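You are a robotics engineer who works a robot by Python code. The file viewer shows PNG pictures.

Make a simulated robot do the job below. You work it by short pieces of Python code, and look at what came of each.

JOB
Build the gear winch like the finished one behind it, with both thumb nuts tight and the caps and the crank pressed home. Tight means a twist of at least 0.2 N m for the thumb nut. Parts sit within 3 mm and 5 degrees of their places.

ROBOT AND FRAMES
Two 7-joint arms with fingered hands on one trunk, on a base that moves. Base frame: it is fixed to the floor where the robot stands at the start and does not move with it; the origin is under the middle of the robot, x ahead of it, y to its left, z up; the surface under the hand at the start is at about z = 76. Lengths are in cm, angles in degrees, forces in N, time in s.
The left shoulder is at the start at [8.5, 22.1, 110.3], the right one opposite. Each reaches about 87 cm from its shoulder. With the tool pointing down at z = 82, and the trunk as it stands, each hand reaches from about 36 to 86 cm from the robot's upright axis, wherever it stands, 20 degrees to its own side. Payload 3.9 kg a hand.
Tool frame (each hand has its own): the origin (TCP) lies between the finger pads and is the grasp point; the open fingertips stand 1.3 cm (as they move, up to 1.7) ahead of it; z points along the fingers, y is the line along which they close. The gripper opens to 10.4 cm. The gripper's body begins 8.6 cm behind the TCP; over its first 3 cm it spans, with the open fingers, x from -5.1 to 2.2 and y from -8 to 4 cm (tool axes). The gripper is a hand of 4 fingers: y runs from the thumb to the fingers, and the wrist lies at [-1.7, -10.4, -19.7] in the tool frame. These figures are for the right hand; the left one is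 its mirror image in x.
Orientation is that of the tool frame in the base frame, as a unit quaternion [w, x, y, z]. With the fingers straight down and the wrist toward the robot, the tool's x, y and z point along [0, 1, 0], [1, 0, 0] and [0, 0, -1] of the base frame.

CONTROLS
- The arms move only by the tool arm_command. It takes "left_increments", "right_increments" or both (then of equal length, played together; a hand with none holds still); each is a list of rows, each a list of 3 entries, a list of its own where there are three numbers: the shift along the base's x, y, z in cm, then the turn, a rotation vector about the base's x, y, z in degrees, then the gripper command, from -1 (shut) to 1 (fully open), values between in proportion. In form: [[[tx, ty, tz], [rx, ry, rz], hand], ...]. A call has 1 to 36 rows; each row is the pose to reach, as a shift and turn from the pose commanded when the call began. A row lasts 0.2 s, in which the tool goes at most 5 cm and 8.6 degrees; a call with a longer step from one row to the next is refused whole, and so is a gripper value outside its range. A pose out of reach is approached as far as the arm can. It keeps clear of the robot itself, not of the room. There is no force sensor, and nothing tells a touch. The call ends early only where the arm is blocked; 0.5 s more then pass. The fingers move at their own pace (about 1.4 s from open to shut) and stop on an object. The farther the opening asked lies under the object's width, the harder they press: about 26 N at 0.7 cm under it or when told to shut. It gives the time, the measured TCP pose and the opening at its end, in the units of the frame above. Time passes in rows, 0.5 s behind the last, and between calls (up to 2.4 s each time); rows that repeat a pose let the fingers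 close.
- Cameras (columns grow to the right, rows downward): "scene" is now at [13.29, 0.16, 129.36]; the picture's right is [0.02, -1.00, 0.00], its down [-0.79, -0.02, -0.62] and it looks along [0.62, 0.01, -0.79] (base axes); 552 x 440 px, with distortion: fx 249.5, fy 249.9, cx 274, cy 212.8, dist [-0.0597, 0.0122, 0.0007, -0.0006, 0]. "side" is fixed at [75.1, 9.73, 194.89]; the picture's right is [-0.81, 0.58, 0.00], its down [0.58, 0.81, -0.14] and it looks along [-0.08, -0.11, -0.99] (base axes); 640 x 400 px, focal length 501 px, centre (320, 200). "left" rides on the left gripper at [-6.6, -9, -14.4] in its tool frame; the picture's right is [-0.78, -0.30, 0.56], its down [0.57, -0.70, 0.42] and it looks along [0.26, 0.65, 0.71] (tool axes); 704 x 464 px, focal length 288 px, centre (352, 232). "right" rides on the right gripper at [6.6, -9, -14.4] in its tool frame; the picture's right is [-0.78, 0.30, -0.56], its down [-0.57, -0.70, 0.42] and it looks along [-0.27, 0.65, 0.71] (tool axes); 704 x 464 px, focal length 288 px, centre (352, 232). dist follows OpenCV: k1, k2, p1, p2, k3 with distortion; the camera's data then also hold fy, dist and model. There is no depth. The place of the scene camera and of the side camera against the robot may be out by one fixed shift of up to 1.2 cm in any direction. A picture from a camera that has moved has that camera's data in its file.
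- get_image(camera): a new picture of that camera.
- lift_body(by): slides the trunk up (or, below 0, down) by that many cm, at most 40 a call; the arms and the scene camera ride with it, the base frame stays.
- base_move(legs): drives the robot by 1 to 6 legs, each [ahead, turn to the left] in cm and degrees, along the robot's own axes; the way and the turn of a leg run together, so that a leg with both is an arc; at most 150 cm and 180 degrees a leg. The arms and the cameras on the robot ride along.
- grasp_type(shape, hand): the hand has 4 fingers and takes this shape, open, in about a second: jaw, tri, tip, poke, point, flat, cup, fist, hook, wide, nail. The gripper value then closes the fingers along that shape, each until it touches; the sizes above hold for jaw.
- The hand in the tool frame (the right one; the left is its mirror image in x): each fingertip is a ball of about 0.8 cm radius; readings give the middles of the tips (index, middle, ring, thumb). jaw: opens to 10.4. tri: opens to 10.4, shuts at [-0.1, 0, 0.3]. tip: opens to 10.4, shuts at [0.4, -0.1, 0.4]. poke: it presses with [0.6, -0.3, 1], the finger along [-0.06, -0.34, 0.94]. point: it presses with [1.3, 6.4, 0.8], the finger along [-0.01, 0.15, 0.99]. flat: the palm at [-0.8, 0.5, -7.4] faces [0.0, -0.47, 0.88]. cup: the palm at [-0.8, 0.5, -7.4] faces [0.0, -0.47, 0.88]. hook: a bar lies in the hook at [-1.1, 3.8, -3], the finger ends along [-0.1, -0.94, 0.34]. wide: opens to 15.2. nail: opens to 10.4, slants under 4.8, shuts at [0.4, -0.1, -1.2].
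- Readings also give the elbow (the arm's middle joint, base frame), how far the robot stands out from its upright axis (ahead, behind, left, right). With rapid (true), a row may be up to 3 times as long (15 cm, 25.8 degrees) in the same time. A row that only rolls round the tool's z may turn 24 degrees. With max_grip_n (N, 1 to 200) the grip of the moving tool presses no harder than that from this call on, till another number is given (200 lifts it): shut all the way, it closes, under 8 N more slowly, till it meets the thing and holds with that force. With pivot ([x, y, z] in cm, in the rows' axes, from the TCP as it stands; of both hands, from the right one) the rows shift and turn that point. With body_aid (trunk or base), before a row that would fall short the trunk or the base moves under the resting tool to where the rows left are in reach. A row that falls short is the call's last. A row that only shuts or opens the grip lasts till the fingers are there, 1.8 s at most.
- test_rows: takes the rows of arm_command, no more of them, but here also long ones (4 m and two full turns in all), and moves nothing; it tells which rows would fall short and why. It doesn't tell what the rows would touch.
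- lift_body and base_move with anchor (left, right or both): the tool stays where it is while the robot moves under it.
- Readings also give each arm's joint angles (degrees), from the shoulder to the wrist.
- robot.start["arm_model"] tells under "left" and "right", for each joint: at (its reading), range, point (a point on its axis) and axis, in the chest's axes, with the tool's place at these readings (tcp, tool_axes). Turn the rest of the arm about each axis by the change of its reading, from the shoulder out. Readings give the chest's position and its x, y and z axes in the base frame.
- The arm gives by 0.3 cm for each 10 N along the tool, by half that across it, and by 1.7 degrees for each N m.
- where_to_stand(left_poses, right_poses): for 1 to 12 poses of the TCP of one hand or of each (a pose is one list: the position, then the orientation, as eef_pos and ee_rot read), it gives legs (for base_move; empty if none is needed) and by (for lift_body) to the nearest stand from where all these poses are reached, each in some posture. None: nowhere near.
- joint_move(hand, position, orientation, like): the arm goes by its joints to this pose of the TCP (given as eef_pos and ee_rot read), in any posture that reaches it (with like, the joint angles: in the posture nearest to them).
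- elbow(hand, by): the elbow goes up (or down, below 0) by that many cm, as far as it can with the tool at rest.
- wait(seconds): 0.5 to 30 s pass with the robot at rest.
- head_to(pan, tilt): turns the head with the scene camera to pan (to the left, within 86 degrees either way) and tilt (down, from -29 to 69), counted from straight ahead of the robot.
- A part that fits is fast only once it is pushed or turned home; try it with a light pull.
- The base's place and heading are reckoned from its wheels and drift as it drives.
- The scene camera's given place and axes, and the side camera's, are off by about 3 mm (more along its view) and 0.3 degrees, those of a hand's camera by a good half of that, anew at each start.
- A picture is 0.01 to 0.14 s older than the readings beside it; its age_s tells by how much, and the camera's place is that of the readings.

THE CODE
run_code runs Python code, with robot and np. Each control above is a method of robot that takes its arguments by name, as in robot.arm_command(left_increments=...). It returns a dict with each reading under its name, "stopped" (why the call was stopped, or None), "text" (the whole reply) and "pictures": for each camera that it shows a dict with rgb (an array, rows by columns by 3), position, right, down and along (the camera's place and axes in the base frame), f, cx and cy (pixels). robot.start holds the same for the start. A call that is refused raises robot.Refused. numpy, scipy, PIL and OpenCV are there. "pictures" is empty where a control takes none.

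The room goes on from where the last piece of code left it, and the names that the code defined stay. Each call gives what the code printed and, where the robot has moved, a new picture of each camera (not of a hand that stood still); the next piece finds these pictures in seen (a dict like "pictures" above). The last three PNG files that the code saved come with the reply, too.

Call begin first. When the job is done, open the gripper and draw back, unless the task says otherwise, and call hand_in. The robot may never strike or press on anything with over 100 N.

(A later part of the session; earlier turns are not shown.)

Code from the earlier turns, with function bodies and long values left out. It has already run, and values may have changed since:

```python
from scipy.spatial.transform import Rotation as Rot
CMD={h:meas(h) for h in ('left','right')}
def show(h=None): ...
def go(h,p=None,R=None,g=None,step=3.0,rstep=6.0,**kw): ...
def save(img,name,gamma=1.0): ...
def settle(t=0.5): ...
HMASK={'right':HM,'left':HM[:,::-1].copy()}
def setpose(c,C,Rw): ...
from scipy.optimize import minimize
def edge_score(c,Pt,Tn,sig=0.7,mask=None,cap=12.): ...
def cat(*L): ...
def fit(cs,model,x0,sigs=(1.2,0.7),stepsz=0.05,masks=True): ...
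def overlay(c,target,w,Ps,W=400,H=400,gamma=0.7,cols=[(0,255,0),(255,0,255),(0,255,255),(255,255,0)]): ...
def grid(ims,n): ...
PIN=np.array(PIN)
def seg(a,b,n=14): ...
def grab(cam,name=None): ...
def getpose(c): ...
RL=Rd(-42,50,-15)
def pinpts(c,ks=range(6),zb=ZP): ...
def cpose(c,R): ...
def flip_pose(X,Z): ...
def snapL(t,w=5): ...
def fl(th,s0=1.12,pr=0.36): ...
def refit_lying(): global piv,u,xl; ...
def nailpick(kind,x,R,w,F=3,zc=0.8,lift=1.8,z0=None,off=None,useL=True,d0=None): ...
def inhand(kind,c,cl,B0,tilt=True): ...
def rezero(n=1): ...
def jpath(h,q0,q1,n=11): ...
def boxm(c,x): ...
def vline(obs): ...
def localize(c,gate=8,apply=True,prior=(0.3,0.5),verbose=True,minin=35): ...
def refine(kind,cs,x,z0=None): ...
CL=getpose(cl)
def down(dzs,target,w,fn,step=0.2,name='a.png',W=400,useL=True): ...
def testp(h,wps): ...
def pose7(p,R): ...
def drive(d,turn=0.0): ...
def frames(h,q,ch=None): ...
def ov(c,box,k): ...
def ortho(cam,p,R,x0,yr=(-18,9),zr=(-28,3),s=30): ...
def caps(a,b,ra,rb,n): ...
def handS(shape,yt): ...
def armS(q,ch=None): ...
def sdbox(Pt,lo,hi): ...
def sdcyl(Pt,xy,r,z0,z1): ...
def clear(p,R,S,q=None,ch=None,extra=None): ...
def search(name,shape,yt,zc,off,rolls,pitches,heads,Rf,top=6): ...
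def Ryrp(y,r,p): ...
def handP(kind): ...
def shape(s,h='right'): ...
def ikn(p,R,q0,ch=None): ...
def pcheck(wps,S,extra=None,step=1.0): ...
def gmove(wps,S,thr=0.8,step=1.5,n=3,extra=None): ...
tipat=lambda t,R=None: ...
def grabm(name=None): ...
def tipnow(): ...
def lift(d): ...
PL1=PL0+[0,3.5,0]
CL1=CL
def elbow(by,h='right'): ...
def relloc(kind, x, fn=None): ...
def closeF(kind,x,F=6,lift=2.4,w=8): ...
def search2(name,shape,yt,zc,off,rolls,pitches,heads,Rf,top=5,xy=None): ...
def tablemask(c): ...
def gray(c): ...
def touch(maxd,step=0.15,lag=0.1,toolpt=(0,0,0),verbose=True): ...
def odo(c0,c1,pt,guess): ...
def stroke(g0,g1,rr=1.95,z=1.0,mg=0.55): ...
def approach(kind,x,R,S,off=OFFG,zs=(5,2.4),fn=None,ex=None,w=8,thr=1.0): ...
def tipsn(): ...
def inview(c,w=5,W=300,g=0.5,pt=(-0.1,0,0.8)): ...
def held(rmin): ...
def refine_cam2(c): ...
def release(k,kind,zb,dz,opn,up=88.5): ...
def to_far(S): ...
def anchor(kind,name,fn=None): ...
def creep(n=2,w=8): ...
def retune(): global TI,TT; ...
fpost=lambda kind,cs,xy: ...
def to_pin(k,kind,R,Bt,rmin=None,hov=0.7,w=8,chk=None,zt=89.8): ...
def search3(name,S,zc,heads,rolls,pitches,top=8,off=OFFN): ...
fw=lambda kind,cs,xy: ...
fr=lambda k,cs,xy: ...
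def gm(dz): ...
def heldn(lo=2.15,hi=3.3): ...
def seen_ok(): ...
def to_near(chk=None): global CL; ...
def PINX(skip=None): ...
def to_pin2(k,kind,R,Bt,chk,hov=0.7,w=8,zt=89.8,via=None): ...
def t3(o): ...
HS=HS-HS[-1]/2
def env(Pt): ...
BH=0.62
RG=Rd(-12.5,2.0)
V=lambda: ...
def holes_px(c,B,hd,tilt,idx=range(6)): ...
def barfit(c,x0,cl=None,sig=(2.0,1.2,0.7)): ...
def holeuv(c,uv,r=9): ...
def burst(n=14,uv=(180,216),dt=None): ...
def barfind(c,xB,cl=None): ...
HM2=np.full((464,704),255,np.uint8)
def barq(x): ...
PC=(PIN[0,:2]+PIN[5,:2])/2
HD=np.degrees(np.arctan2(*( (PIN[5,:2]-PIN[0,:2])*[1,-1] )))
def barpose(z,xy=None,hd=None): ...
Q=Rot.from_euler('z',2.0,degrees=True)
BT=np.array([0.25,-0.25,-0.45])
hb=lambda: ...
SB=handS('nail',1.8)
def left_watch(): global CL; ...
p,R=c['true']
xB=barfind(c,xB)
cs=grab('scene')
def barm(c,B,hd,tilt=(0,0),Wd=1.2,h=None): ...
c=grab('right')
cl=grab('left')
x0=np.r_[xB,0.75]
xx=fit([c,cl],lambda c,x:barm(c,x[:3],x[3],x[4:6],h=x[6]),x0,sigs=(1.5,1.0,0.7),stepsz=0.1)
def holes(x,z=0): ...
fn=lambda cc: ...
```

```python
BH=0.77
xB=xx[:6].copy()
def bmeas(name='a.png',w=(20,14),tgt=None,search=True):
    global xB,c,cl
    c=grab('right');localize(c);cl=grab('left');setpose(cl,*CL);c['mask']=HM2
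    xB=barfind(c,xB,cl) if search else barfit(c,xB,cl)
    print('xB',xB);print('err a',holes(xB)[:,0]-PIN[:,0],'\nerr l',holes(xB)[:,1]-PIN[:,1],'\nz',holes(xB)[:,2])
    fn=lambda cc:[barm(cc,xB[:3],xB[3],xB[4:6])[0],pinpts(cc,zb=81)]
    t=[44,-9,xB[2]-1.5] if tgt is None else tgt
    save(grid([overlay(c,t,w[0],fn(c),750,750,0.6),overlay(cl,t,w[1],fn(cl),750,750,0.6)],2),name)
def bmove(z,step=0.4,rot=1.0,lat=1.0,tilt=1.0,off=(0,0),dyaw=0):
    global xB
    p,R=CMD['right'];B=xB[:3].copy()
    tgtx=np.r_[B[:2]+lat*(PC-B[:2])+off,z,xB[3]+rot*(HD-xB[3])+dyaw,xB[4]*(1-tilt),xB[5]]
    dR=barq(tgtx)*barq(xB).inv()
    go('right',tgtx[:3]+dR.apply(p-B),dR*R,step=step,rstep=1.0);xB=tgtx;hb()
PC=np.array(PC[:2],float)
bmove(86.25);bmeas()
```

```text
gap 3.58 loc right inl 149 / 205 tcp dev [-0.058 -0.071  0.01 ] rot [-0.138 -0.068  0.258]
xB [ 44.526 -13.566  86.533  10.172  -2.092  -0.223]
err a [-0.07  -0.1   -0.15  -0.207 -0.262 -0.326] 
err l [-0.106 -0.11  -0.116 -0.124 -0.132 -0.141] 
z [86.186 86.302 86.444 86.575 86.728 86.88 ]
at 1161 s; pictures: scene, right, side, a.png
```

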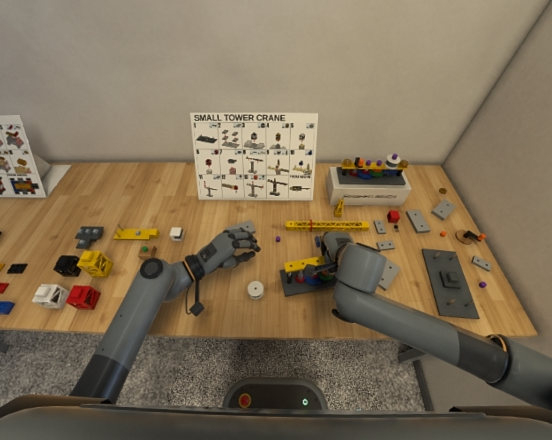

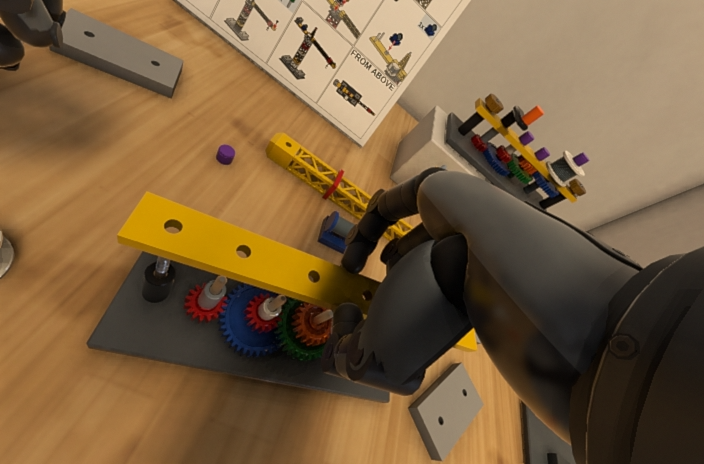

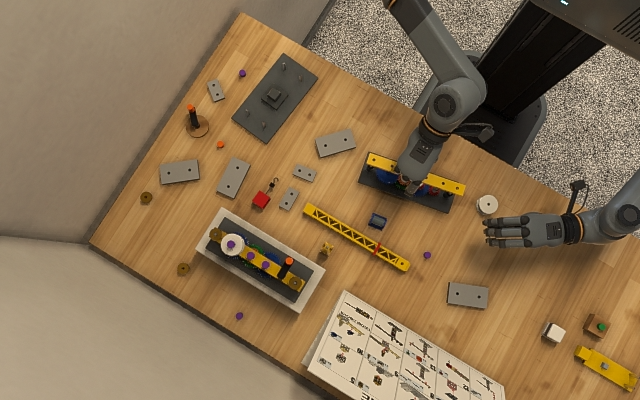

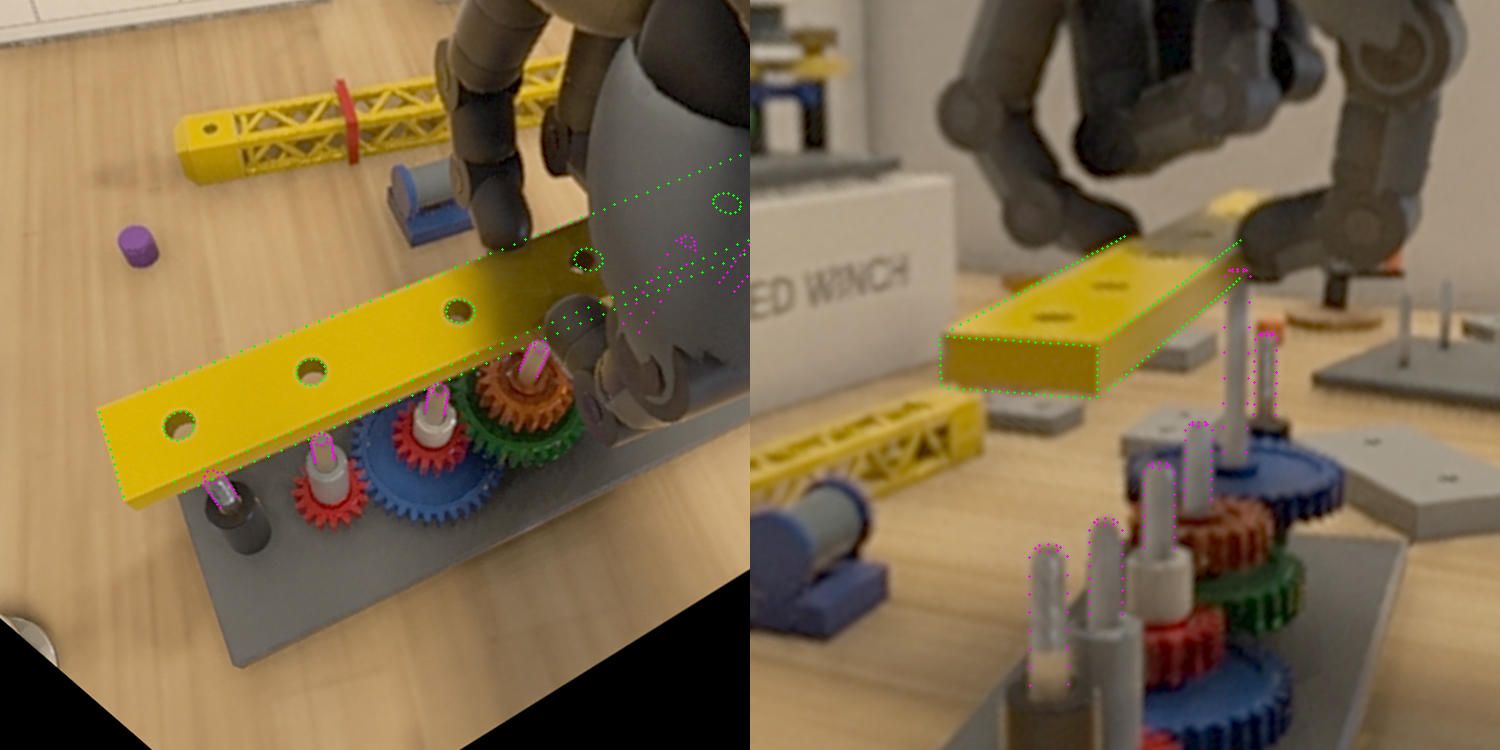

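```python
settle();show('right')
c=grab('right');localize(c);cl=grab('left');setpose(cl,*CL);c['mask']=HM2
xp=np.r_[PC,86.25,HD,0,0]
sc=lambda x:[edge_score(cc,*barm(cc,x[:3],x[3],x[4:6]),sig=0.7,mask=cc.get('mask',HMASK.get(cc['hand']))) for cc in(c,cl)]
x1=barfit(c,xp,cl,sig=(1.0,0.7));x2=barfit(c,xB,cl,sig=(1.0,0.7))
for x in(xp,x1,x2): print(x,sc(x))
ims=[]
for x in(x1,x2):
    fn=lambda cc:[barm(cc,x[:3],x[3],x[4:6])[0],pinpts(cc,zb=81)]
    ims+=[overlay(c,[44,-9,86.5],17,fn(c),750,450,0.6),overlay(cl,[44,-9,86.3],9,fn(cl),750,450,0.6)]
save(grid(ims,2),'a.png')
```

```text
right pos [ 45.24  -13.881  85.97 ] dev [ 0.269 -0.176  0.025] drot [-0.295 -0.235  0.403] open 1.78 elbow [30.2, -33.54, 105.62] j [8.9, 49.8, -54.9, 127.1, -2.4, -72.7, 73.4]
loc right inl 165 / 219 tcp dev [-0.048 -0.049  0.009] rot [-0.122 -0.157  0.233]
[ 44.724 -13.443  86.25   10.941   0.      0.   ] [np.float64(131.88133600866684), np.float64(152.32547705856913)]
[ 44.685 -13.522  86.244  11.123  -0.231   0.113] [np.float64(201.58630278967257), np.float64(169.053322983533)]
[ 44.563 -13.549  86.5    10.417  -1.699  -0.061] [np.float64(197.87194854264686), np.float64(169.78475956144857)]
at 1162 s; pictures: scene, side, a.png
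```

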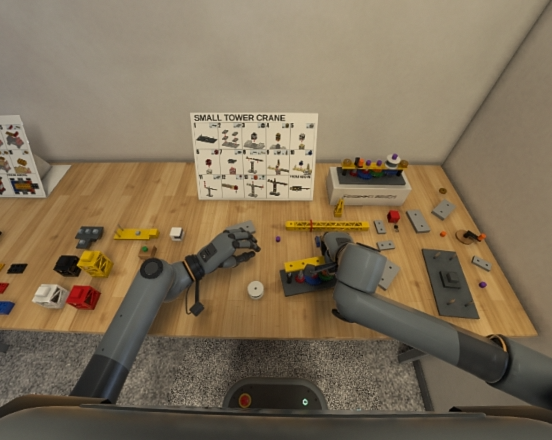

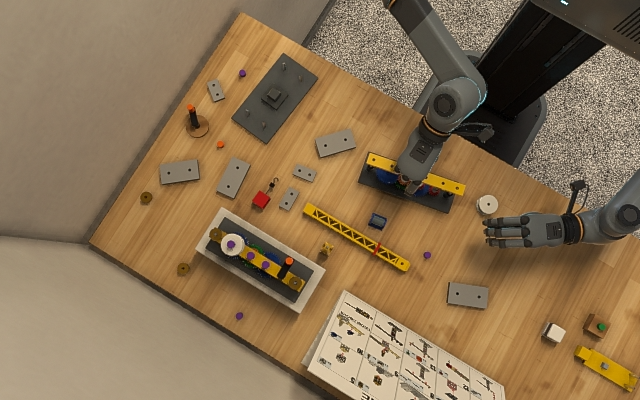

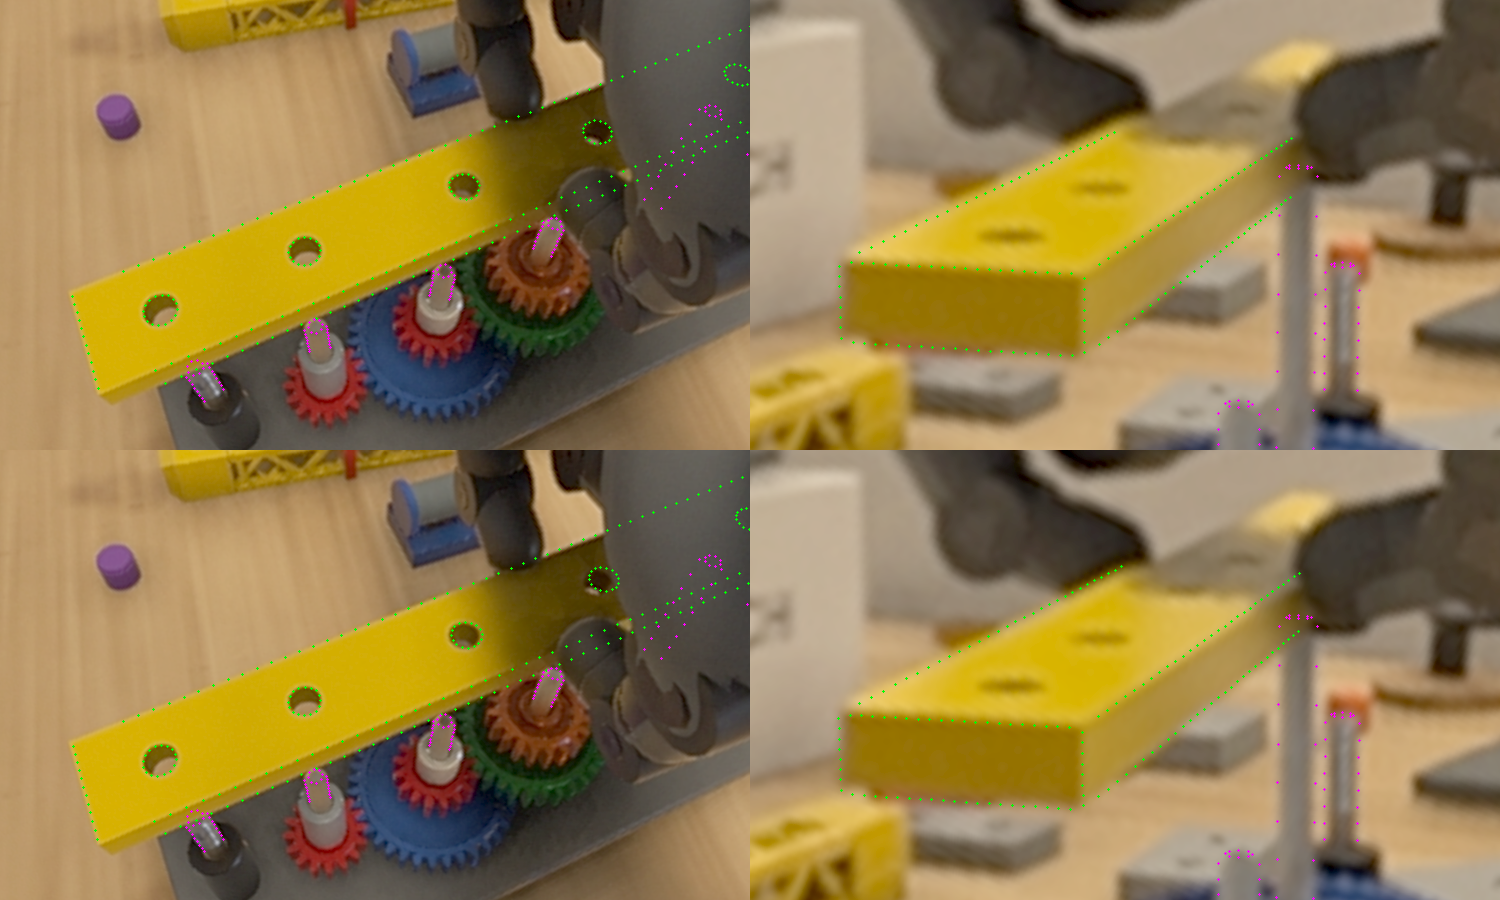

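```python
def barfit(c,x0,cl=None,sig=(1.2,0.7),pw=3.0):
    c['mask']=HM2;cs=[c]+([cl] if cl is not None else []);x0=np.array(x0,float);x=x0.copy()
    for sg in sig:
        f=lambda x:-sum(edge_score(cc,*barm(cc,x[:3],x[3],x[4:6]),sig=sg,mask=cc.get('mask',HMASK.get(cc['hand']))) for cc in cs)+pw*np.abs((x-x0)[4:6]).sum()
        x=minimize(f,x,method='Nelder-Mead',options=dict(initial_simplex=np.vstack([x,x+np.diag([.1,.1,.1,.4,.4,.4])]),xatol=2e-3,fatol=1e-3)).x
    return x
xB=x1.copy()
def bdown(zs,name='a.png',**kw):
    global xB,c,cl
    ims=[]
    for z in zs:
        bmove(z,**kw);kw=dict(lat=0,rot=0,tilt=0);settle()
        c=grab('right');localize(c);cl=grab('left');setpose(cl,*CL);c['mask']=HM2
        xp=xB.copy();xB=barfit(c,xp,cl);print(z,'xB',xB,'d',xB-xp)
        fn=lambda cc:[barm(cc,xB[:3],xB[3],xB[4:6])[0],pinpts(cc,zb=81)]
        ims+=[overlay(c,[44,-9,xB[2]],17,fn(c),750,400,0.6),overlay(cl,[44,-9,xB[2]],10,fn(cl),750,400,0.6)]
        if abs(xB[4]-xp[4])>1.0 or xB[2]-xp[2]>0.2: print('contact?');break
    save(grid(ims[-6:],2),name)
    print('err a',holes(xB)[:,0]-PIN[:,0],'\nerr l',holes(xB)[:,1]-PIN[:,1],'\nz',holes(xB)[:,2])
bdown([85.85,85.5,85.15],tilt=0)
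```

```text
gap 3.44 loc right inl 172 / 227 tcp dev [-0.047  0.034  0.083] rot [-0.128 -0.147  0.41 ]
85.85 xB [ 44.688 -13.39   86.053  10.98   -0.327   0.142] d [-0.036  0.052  0.203  0.039 -0.097  0.029]
contact?
err a [-0.043 -0.027 -0.023 -0.029 -0.025 -0.03 ] 
err l [0.051 0.054 0.055 0.054 0.055 0.054] 
z [85.999 86.017 86.039 86.06  86.083 86.107]
at 1163 s; pictures: scene, right, side, a.png
```

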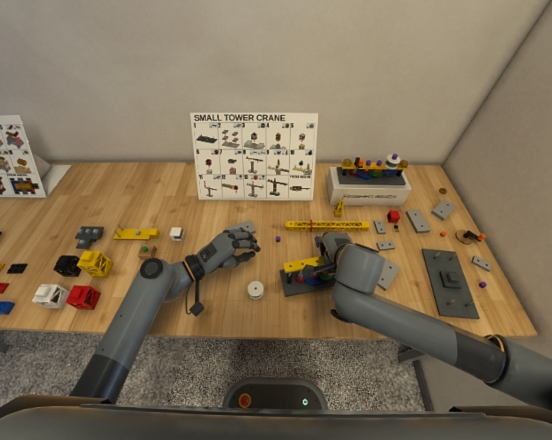

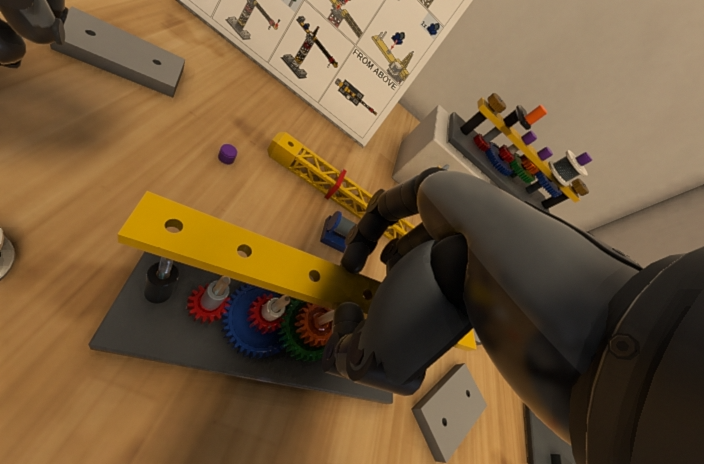

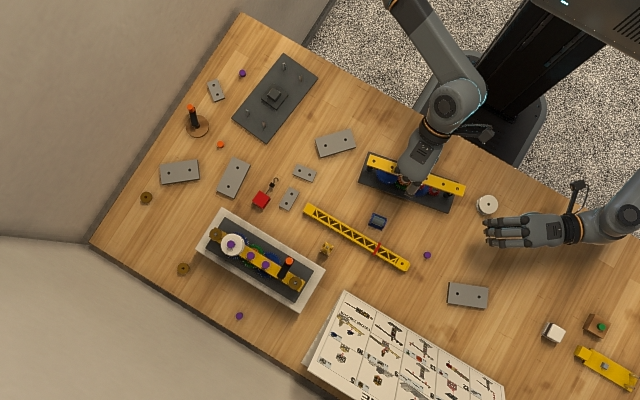

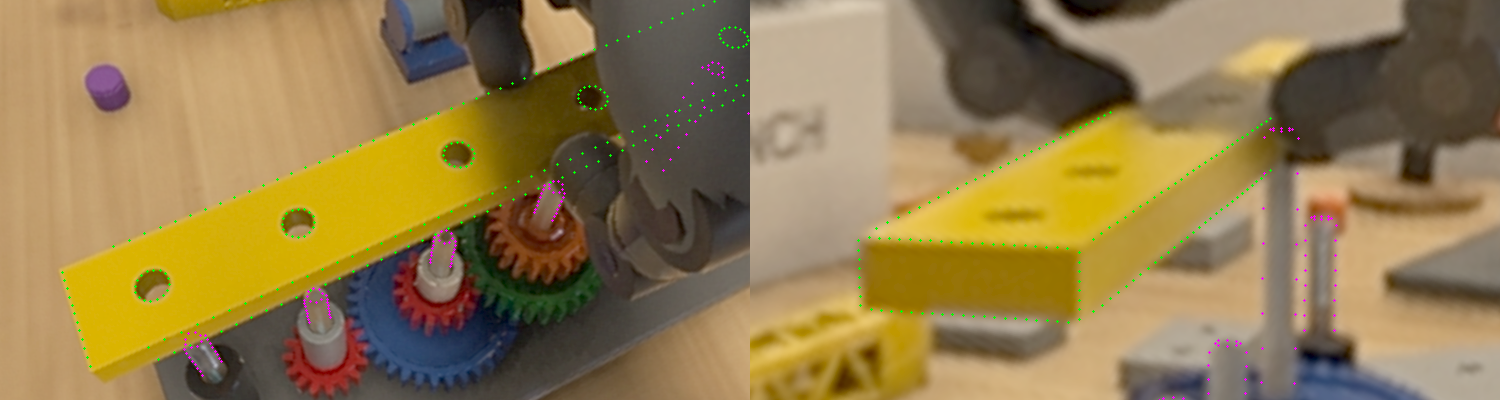

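```python
def yel(c):
    im=c['rgb'].astype(float);return np.clip(((im[...,0]+im[...,1])/2-im[...,2]*2.2)/60,0,1)
def endpos(c):
    y=yel(c)[150:300,90:200];v,u=np.mgrid[150:300,90:200];y=y*(y>0.5);return np.array([y.sum()/100,(y*v).sum()/y.sum()])
def bdown(zs,name='a.png',**kw):
    global xB,c,cl
    ims=[]
    for z in zs:
        bmove(z,**kw);kw=dict(lat=0,rot=0,tilt=0);settle()
        c=grab('right');localize(c);cl=grab('left');setpose(cl,*CL);c['mask']=HM2
        xp=xB.copy();xB=barfit(c,xp,cl);print(z,'xB',xB,'d',xB-xp,'end',endpos(c))
        fn=lambda cc:[barm(cc,xB[:3],xB[3],xB[4:6])[0],pinpts(cc,zb=81)]
        ims+=[overlay(c,[44,-9,xB[2]],17,fn(c),750,400,0.6),overlay(cl,[44,-9,xB[2]],10,fn(cl),750,400,0.6)]
        if abs(xB[4]-xp[4])>1.5 or xB[2]-xp[2]>0.3: print('contact?');break
    save(grid(ims[-6:],2),name)
    print('err a',holes(xB)[:,0]-PIN[:,0],'\nerr l',holes(xB)[:,1]-PIN[:,1],'\nz',holes(xB)[:,2])
print(endpos(c))
bdown([85.65,85.3,84.9],tilt=0,lat=0.3,rot=0)
```

```text
[ 41.844 229.052]
gap 3.44 loc right inl 156 / 218 tcp dev [0.014 0.044 0.063] rot [-0.134 -0.155  0.427]
85.65 xB [ 44.775 -13.394  85.583  11.189  -0.921   0.753] d [ 0.077  0.011 -0.067  0.209 -0.594  0.611] end [ 41.341 230.943]
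gap 3.44 loc right inl 153 / 199 tcp dev [0.025 0.062 0.014] rot [-0.115 -0.19   0.427]
85.3 xB [ 44.706 -13.486  85.343  12.111  -1.182   0.753] d [-0.069 -0.092  0.043  0.922 -0.261  0.   ] end [ 39.405 236.934]
gap 3.44 loc right inl 149 / 196 tcp dev [-0.067 -0.045  0.06 ] rot [-0.163 -0.196  0.389]
84.9 xB [ 44.893 -13.503  84.56   13.69   -1.627   0.753] d [ 0.187 -0.017 -0.34   1.579 -0.446 -0.   ] end [ 37.449 241.382]
err a [-0.28  -0.116  0.069  0.23   0.428  0.617] 
err l [-0.163 -0.126 -0.084 -0.047 -0.002  0.041] 
z [84.289 84.38  84.49  84.592 84.711 84.83 ]
at 1166 s; pictures: scene, right, side, a.png
```

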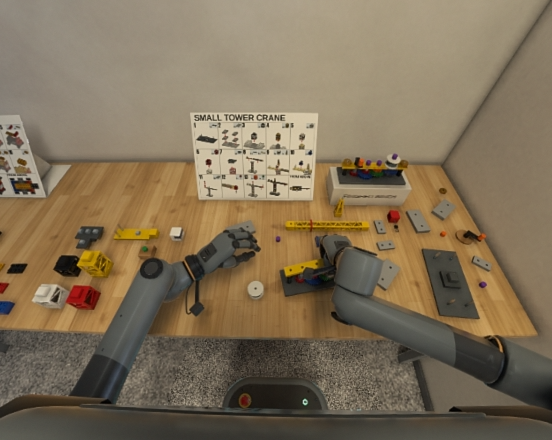

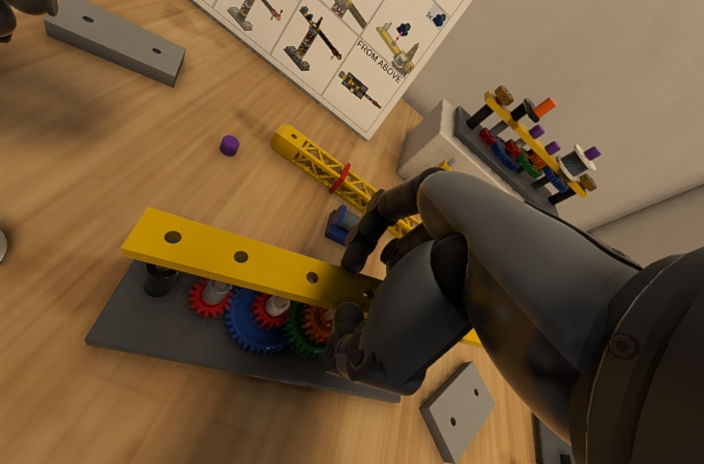

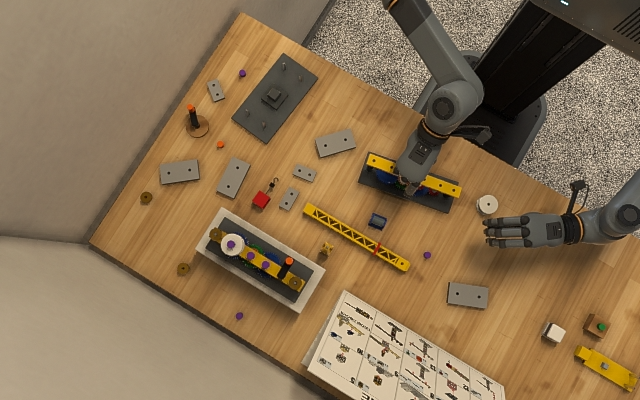

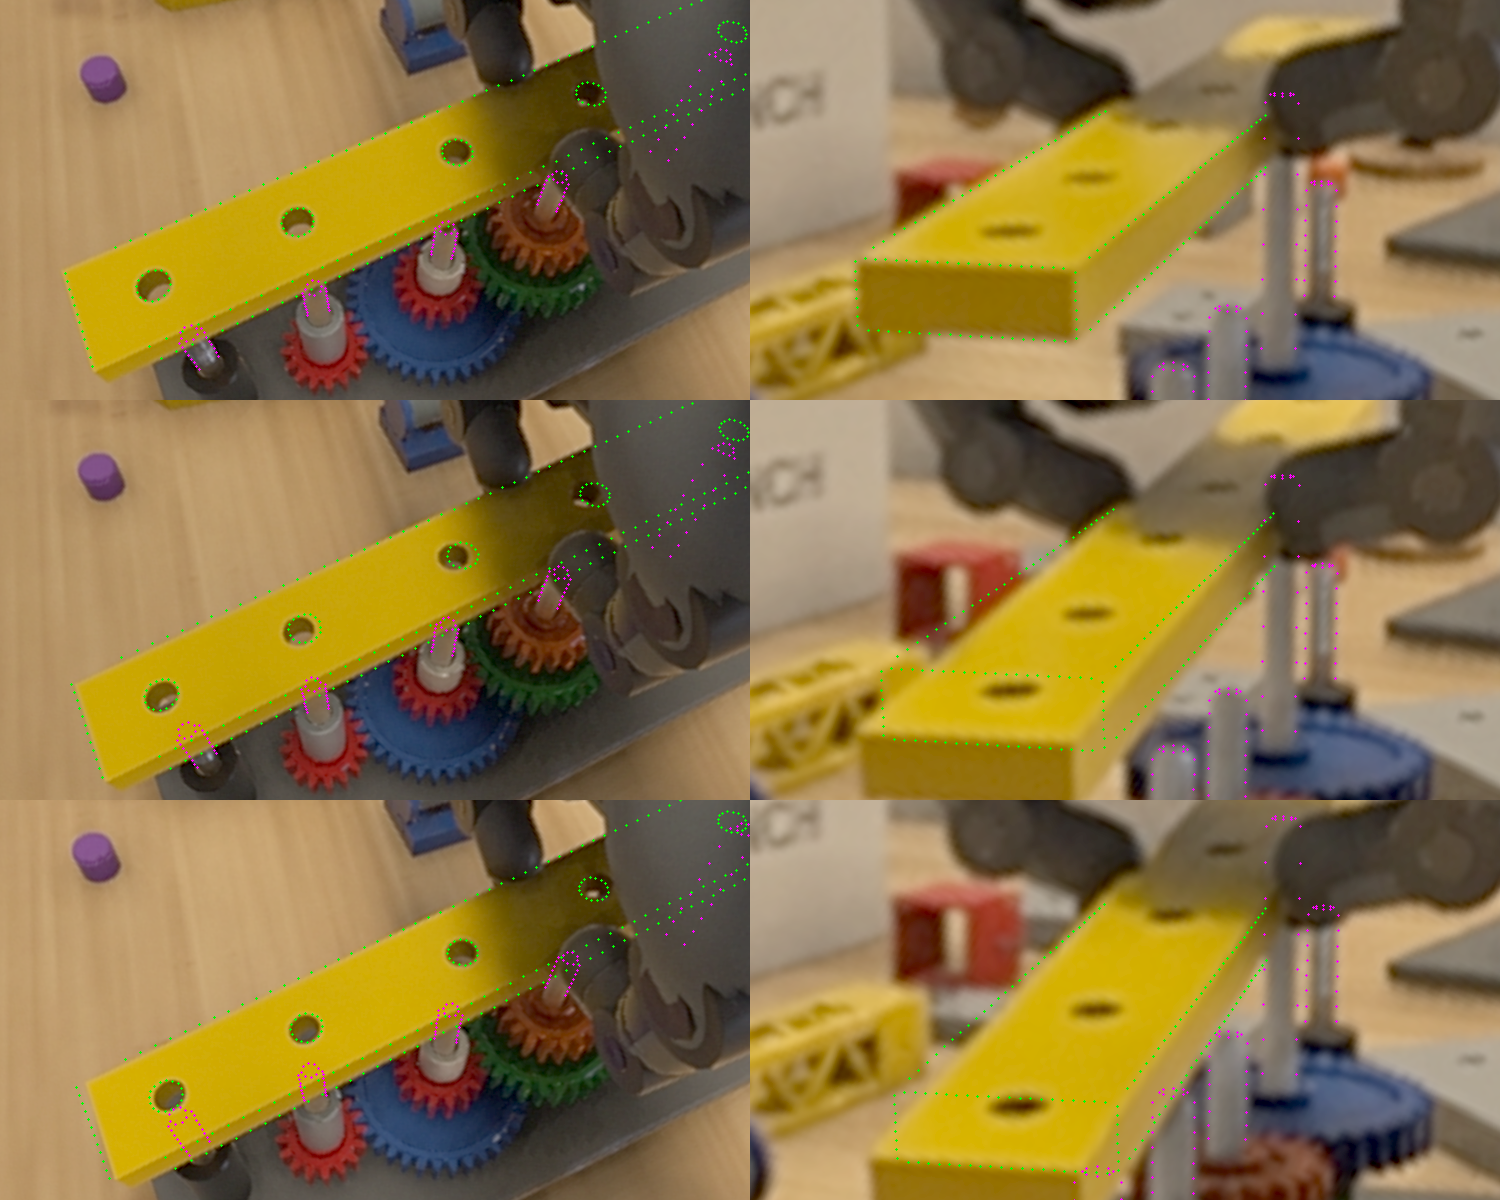

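```python
def barsearch(c,cl,x0,tl=np.arange(-14,6,1.),hs=np.arange(-2,2.1,0.7),piv=(0,0,0.4)):
    c['mask']=HM2
    sc=lambda x,s=1.5:sum(edge_score(cc,*barm(cc,x[:3],x[3],x[4:6]),sig=s,mask=cc.get('mask',HMASK.get(cc['hand']))) for cc in(c,cl))
    C=[np.r_[x0[:2],x0[2]+dz,x0[3]+dh,t,x0[5]] for t in tl for dh in hs for dz in(-0.2,0,0.2)]
    C.sort(key=lambda x:-sc(x));R=[barfit(c,x,cl,pw=0) for x in C[:4]];R.sort(key=lambda x:-sc(x,0.7))
    for x in R: print('  ',x,round(sc(x,0.7),1))
    return R[0]
c=grab('right');localize(c);cl=grab('left');setpose(cl,*CL)
xB=barsearch(c,cl,np.r_[PC,84.9,HD,0,0])
print('err a',holes(xB)[:,0]-PIN[:,0],'\nerr l',holes(xB)[:,1]-PIN[:,1],'\nz',holes(xB)[:,2])
def hrings(x,z): 
    t=np.linspace(0,2*np.pi,12,endpoint=False);return np.vstack([x[:3]+barq(x).apply(np.c_[0.34*np.cos(t),-s+0.34*np.sin(t),np.full(12,z)]) for s in HS])
fn=lambda cc:[barm(cc,xB[:3],xB[3],xB[4:6])[0],pinpts(cc,zb=81),hrings(xB,BH)]
save(grid([overlay(c,[44,-9,85],17,fn(c),750,750,0.6),overlay(cl,[45,-14,85],10,fn(cl),750,750,0.6),overlay(cl,[45.7,-18.6,86],5,[],750,750,0.6),overlay(cl,[45.7,-18.6,86],5,fn(cl),750,750,0.6)],2),'a.png')
```

```text
loc right inl 153 / 207 tcp dev [-0.067 -0.047  0.076] rot [-0.162 -0.169  0.397]
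   [ 44.786 -13.555  84.8    11.182  -6.798   1.424] 371.4
   [ 44.785 -13.554  84.801  11.184  -6.799   1.42 ] 371.4
   [ 44.779 -13.553  84.802  11.142  -6.791   1.695] 371.1
   [ 44.713 -13.553  84.951  10.783  -7.587   1.727] 368.9
err a [0.008 0.039 0.063 0.075 0.1   0.116] 
err l [-0.191 -0.162 -0.129 -0.101 -0.066 -0.033] 
z [83.674 84.051 84.511 84.936 85.432 85.927]
at 1166 s; pictures: a.png
```

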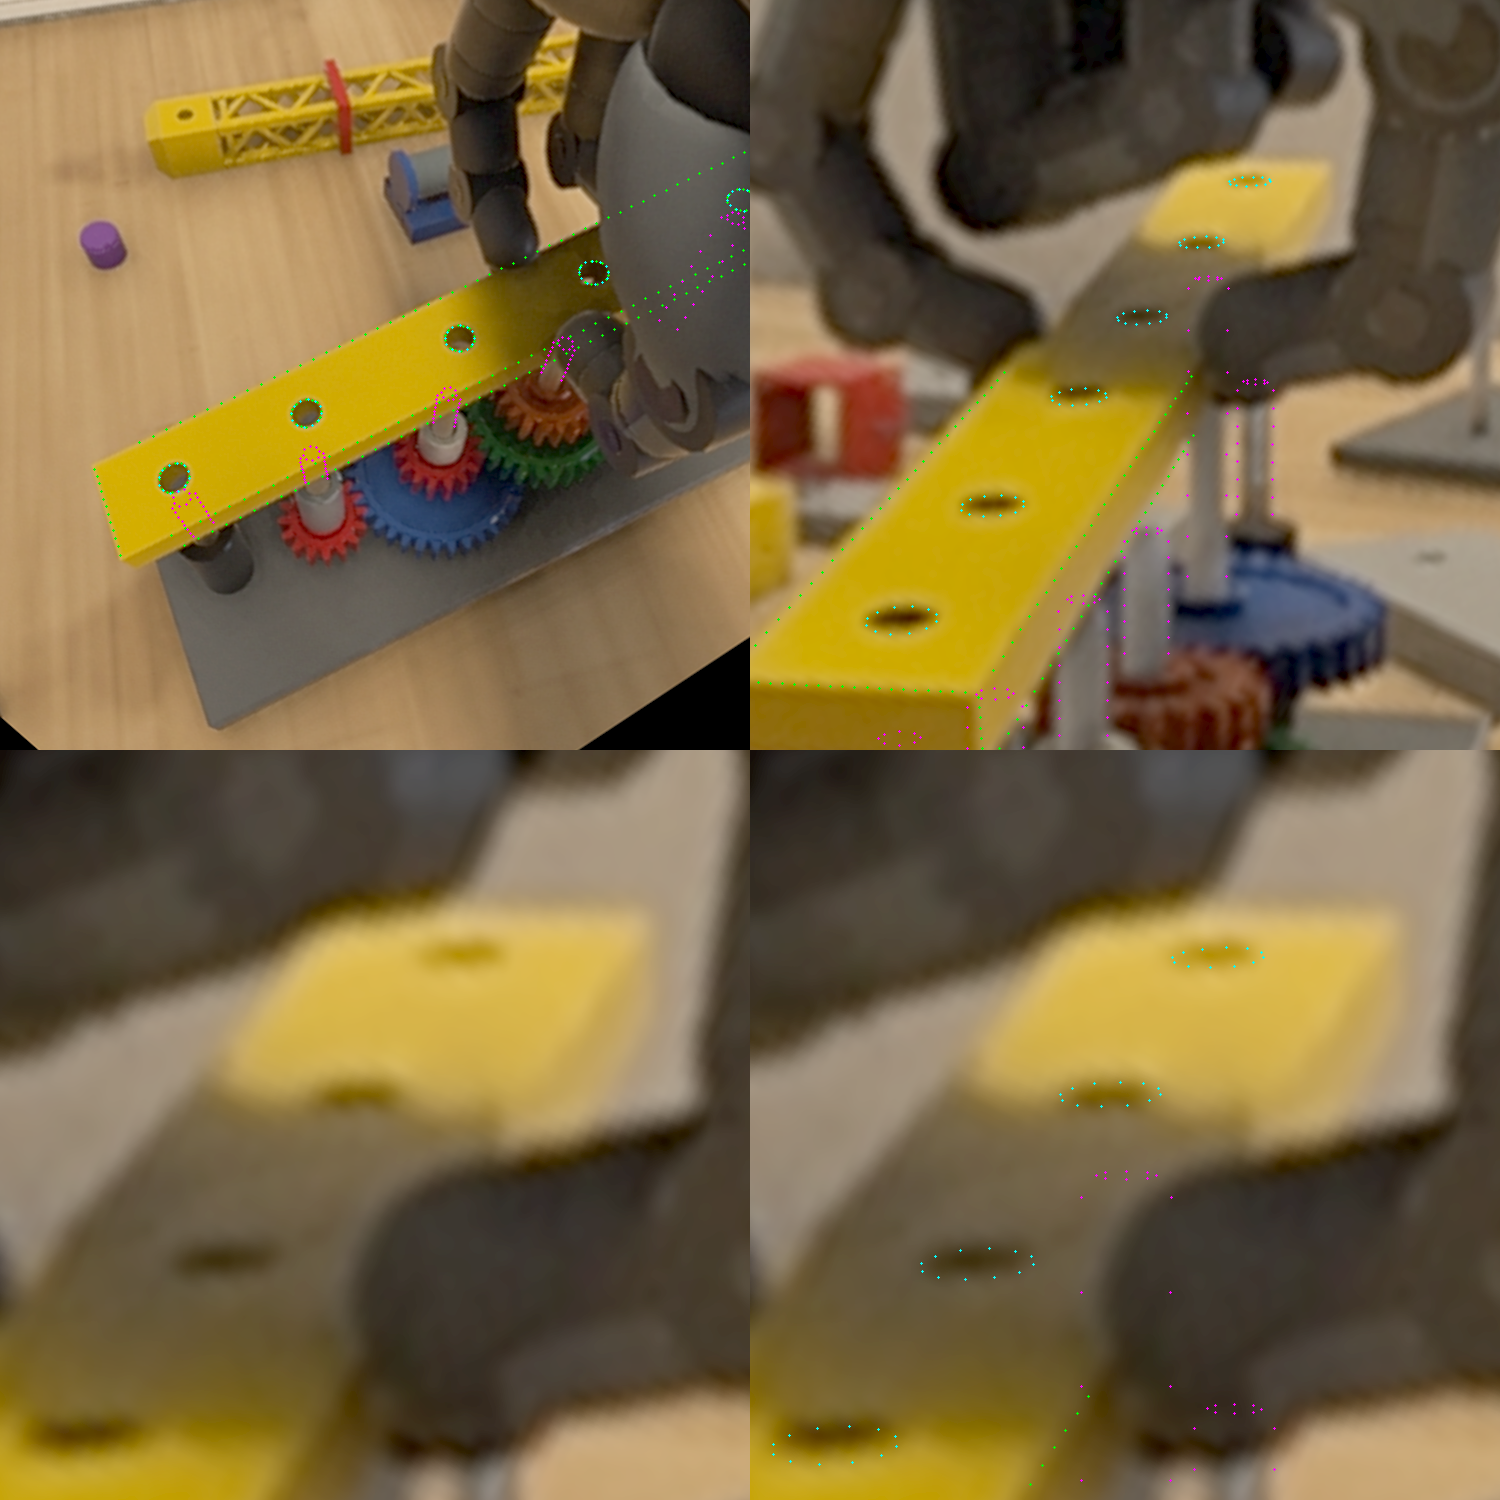

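```python
def barm(c,B,hd,tilt=(0,0),Wd=1.2,h=None):
    h=BH if h is None else h
    Q=Rot.from_euler('z',hd,degrees=True)*Rot.from_euler('xy',tilt,degrees=True);f=lambda v:np.array(B)+Q.apply(v);L0,L1=11.07,-10.82
    t=np.linspace(0,2*np.pi,16,endpoint=False)
    if c.get('hand')=='left':
        Ls=[seg(f([s*Wd,L0,h]),f([s*Wd,1,h]),30) for s in(1,-1)]+[seg(f([-Wd,L0,0]),f([-Wd,1,0]),30)]+[seg(f([-Wd,L0,z]),f([Wd,L0,z]),20) for z in(0,h)]+[seg(f([s*Wd,L0,0]),f([s*Wd,L0,h]),8) for s in(1,-1)]
        Ls+=[seg(f([s*Wd,-5,h]),f([s*Wd,L1,h]),10) for s in(1,-1)]+[seg(f([-Wd,L1,h]),f([Wd,L1,h]),10)]
        return cat(*Ls)
    Ls=[seg(f([s*Wd,L0,h]),f([s*Wd,L1,h]),60) for s in(1,-1)]+[seg(f([-Wd,L0,0]),f([-Wd,L1,0]),60)]+[seg(f([-Wd,L0,h]),f([Wd,L0,h]),12)]
    for s in HS: Ls.append((f(np.c_[0.34*np.cos(t),-s+0.34*np.sin(t),np.full(16,h)]),Q.apply(np.c_[-np.sin(t),np.cos(t),0*t])))
    return cat(*Ls)
def bsee(x0,ims=None):
    global xB,c,cl
    c=grab('right');localize(c);cl=grab('left');setpose(cl,*CL);c['mask']=HM2
    sc=lambda x,s=1.5:sum(edge_score(cc,*barm(cc,x[:3],x[3],x[4:6]),sig=s,mask=cc.get('mask',HMASK.get(cc['hand']))) for cc in(c,cl))
    C=[np.r_[x0[:2],x0[2]+dz,x0[3]+dh,x0[4]+t,x0[5]] for t in np.arange(-4,4.1,0.5) for dh in(-1.4,-0.7,0,0.7,1.4) for dz in(-0.15,0,0.15,0.3)]
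    C.sort(key=lambda x:-sc(x));R=[barfit(c,x,cl,pw=0) for x in C[:3]];R.sort(key=lambda x:-sc(x,0.7));xB=R[0]
    H=holes(xB);print('xB',xB,'sc %.0f'%sc(xB,0.7),'end',endpos(c));print('  err a',H[:,0]-PIN[:,0],'l',H[:,1]-PIN[:,1],'\n  depth',PIN[:,2]-H[:,2])
    fn=lambda cc:[barm(cc,xB[:3],xB[3],xB[4:6])[0],pinpts(cc,zb=81),hrings(xB,BH)]
    if ims is not None: ims+=[overlay(c,[44,-9,xB[2]],17,fn(c),750,480,0.6),overlay(cl,[44,-10,xB[2]+0.3],11,fn(cl),750,480,0.6)]
def bsteps(ds,step=0.2):
    ims=[]
    for d in ds:
        d=np.array(d,float);p,R=CMD['right'];dR=Rot.from_rotvec(np.radians(d[3:6])) if len(d)>3 else Rot.identity()
        go('right',xB[:3]+d[:3]+dR.apply(p-xB[:3]),dR*R,step=step,rstep=1.0);hb();settle();x0=xB.copy();x0[:3]+=d[:3];bsee(x0,ims)
    save(grid(ims[-6:],2),'a.png')
bsteps([(-0.05,0.04,0),(0,0,-0.15),(0,0,-0.15)])
```

```text
gap 3.44 loc right inl 149 / 195 tcp dev [0.021 0.009 0.035] rot [-0.126 -0.193  0.396]
xB [ 44.768 -13.394  84.769   9.826  -3.282   1.019] sc 407 end [ 37.777 231.269]
  err a [ 0.22   0.174  0.105  0.03  -0.046 -0.131] l [0.065 0.062 0.056 0.048 0.041 0.032] 
  depth [-0.925 -1.657 -1.88  -2.085  0.575 -2.014]
gap 3.44 loc right inl 147 / 203 tcp dev [-0.092 -0.007  0.071] rot [-0.154 -0.186  0.398]
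xB [ 44.705 -13.415  84.633  10.168  -3.893   0.072] sc 417 end [ 37.941 232.991]
  err a [ 0.111  0.081  0.03  -0.027 -0.083 -0.148] l [0.029 0.031 0.031 0.028 0.028 0.025] 
  depth [-0.686 -1.453 -1.717 -1.96   0.655 -1.979]
gap 3.44 loc right inl 140 / 195 tcp dev [-0.056 -0.034  0.09 ] rot [-0.09  -0.167  0.427]
xB [ 44.735 -13.436  84.498  10.035  -3.422  -0.097] sc 420 end [ 37.879 231.701]
  err a [ 0.163  0.126  0.066  0.    -0.066 -0.141] l [ 0.017  0.016  0.012  0.006  0.002 -0.005] 
  depth [-0.63  -1.37  -1.602 -1.816  0.834 -1.766]
at 1170 s; pictures: scene, side, a.png
```

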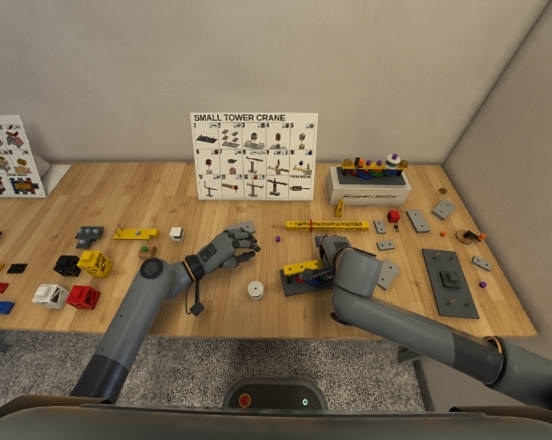

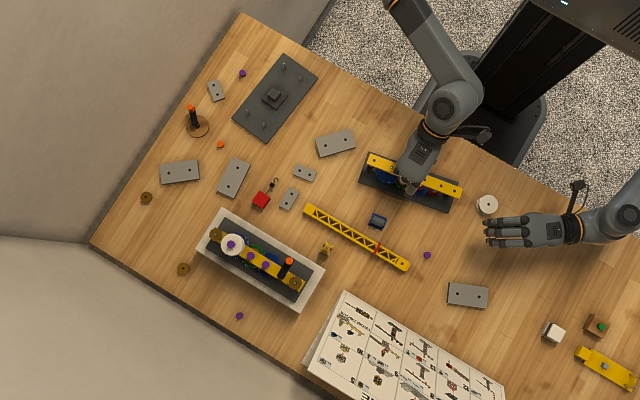

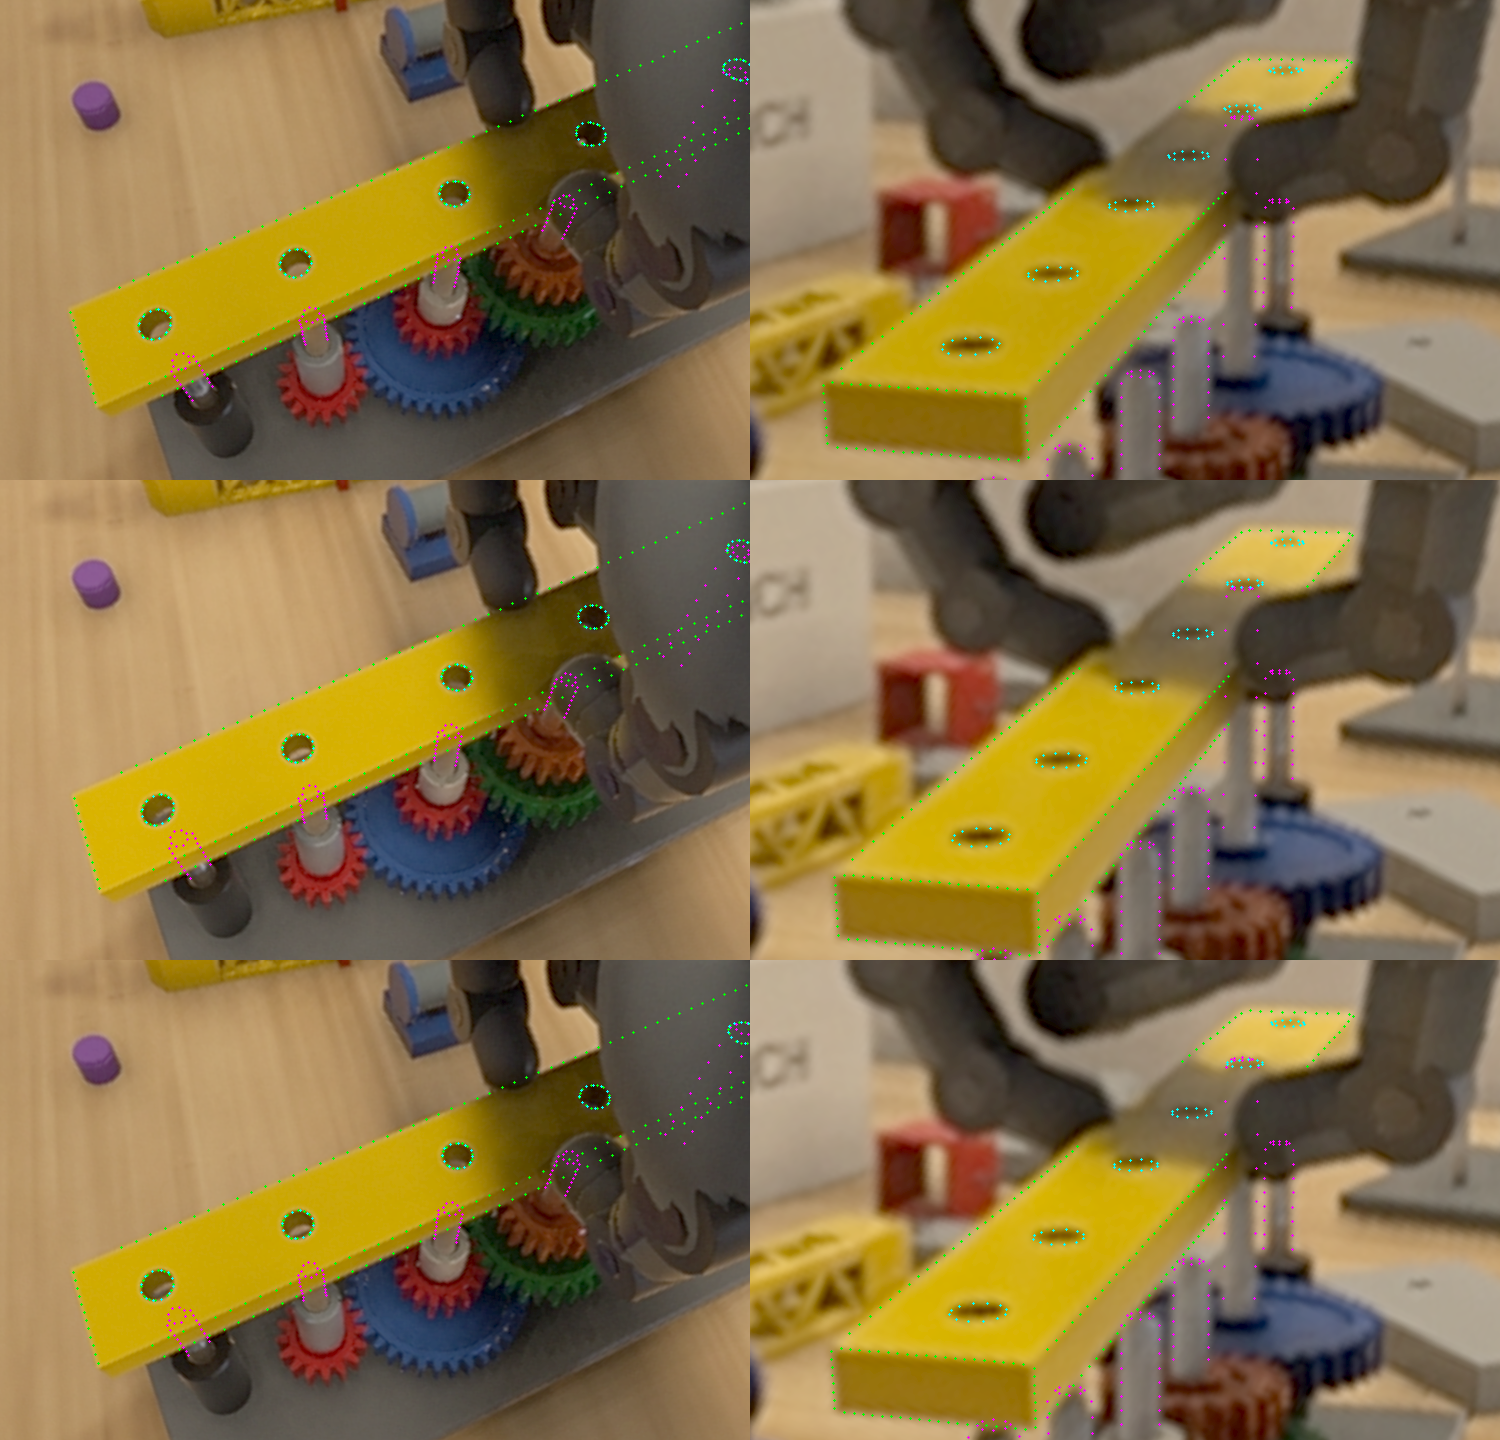

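```python
bsteps([(-0.05,-0.01,-0.15,0,0,0.8),(0,0,-0.2)])
```

```text
gap 3.41 loc right inl 141 / 203 tcp dev [ 0.017 -0.029  0.066] rot [-0.11 -0.15  0.12]
xB [ 44.74  -13.443  84.31   10.256  -3.12    0.44 ] sc 425 end [ 37.909 230.602]
  err a [ 0.127  0.103  0.06   0.01  -0.038 -0.094] l [ 0.006  0.007  0.004  0.    -0.002 -0.007] 
  depth [-0.492 -1.216 -1.427 -1.623  1.049 -1.529]
gap 3.41 loc right inl 135 / 186 tcp dev [ 0.021 -0.036  0.105] rot [-0.096 -0.173  0.115]
xB [ 44.735 -13.447  84.165  10.272  -2.941   0.795] sc 421 end [ 37.865 230.413]
  err a [ 0.116  0.094  0.053  0.005 -0.04  -0.094] l [ 0.002  0.002 -0.    -0.004 -0.007 -0.012] 
  depth [-0.377 -1.09  -1.29  -1.474  1.211 -1.353]
at 1172 s; pictures: scene, right, side, a.png
```

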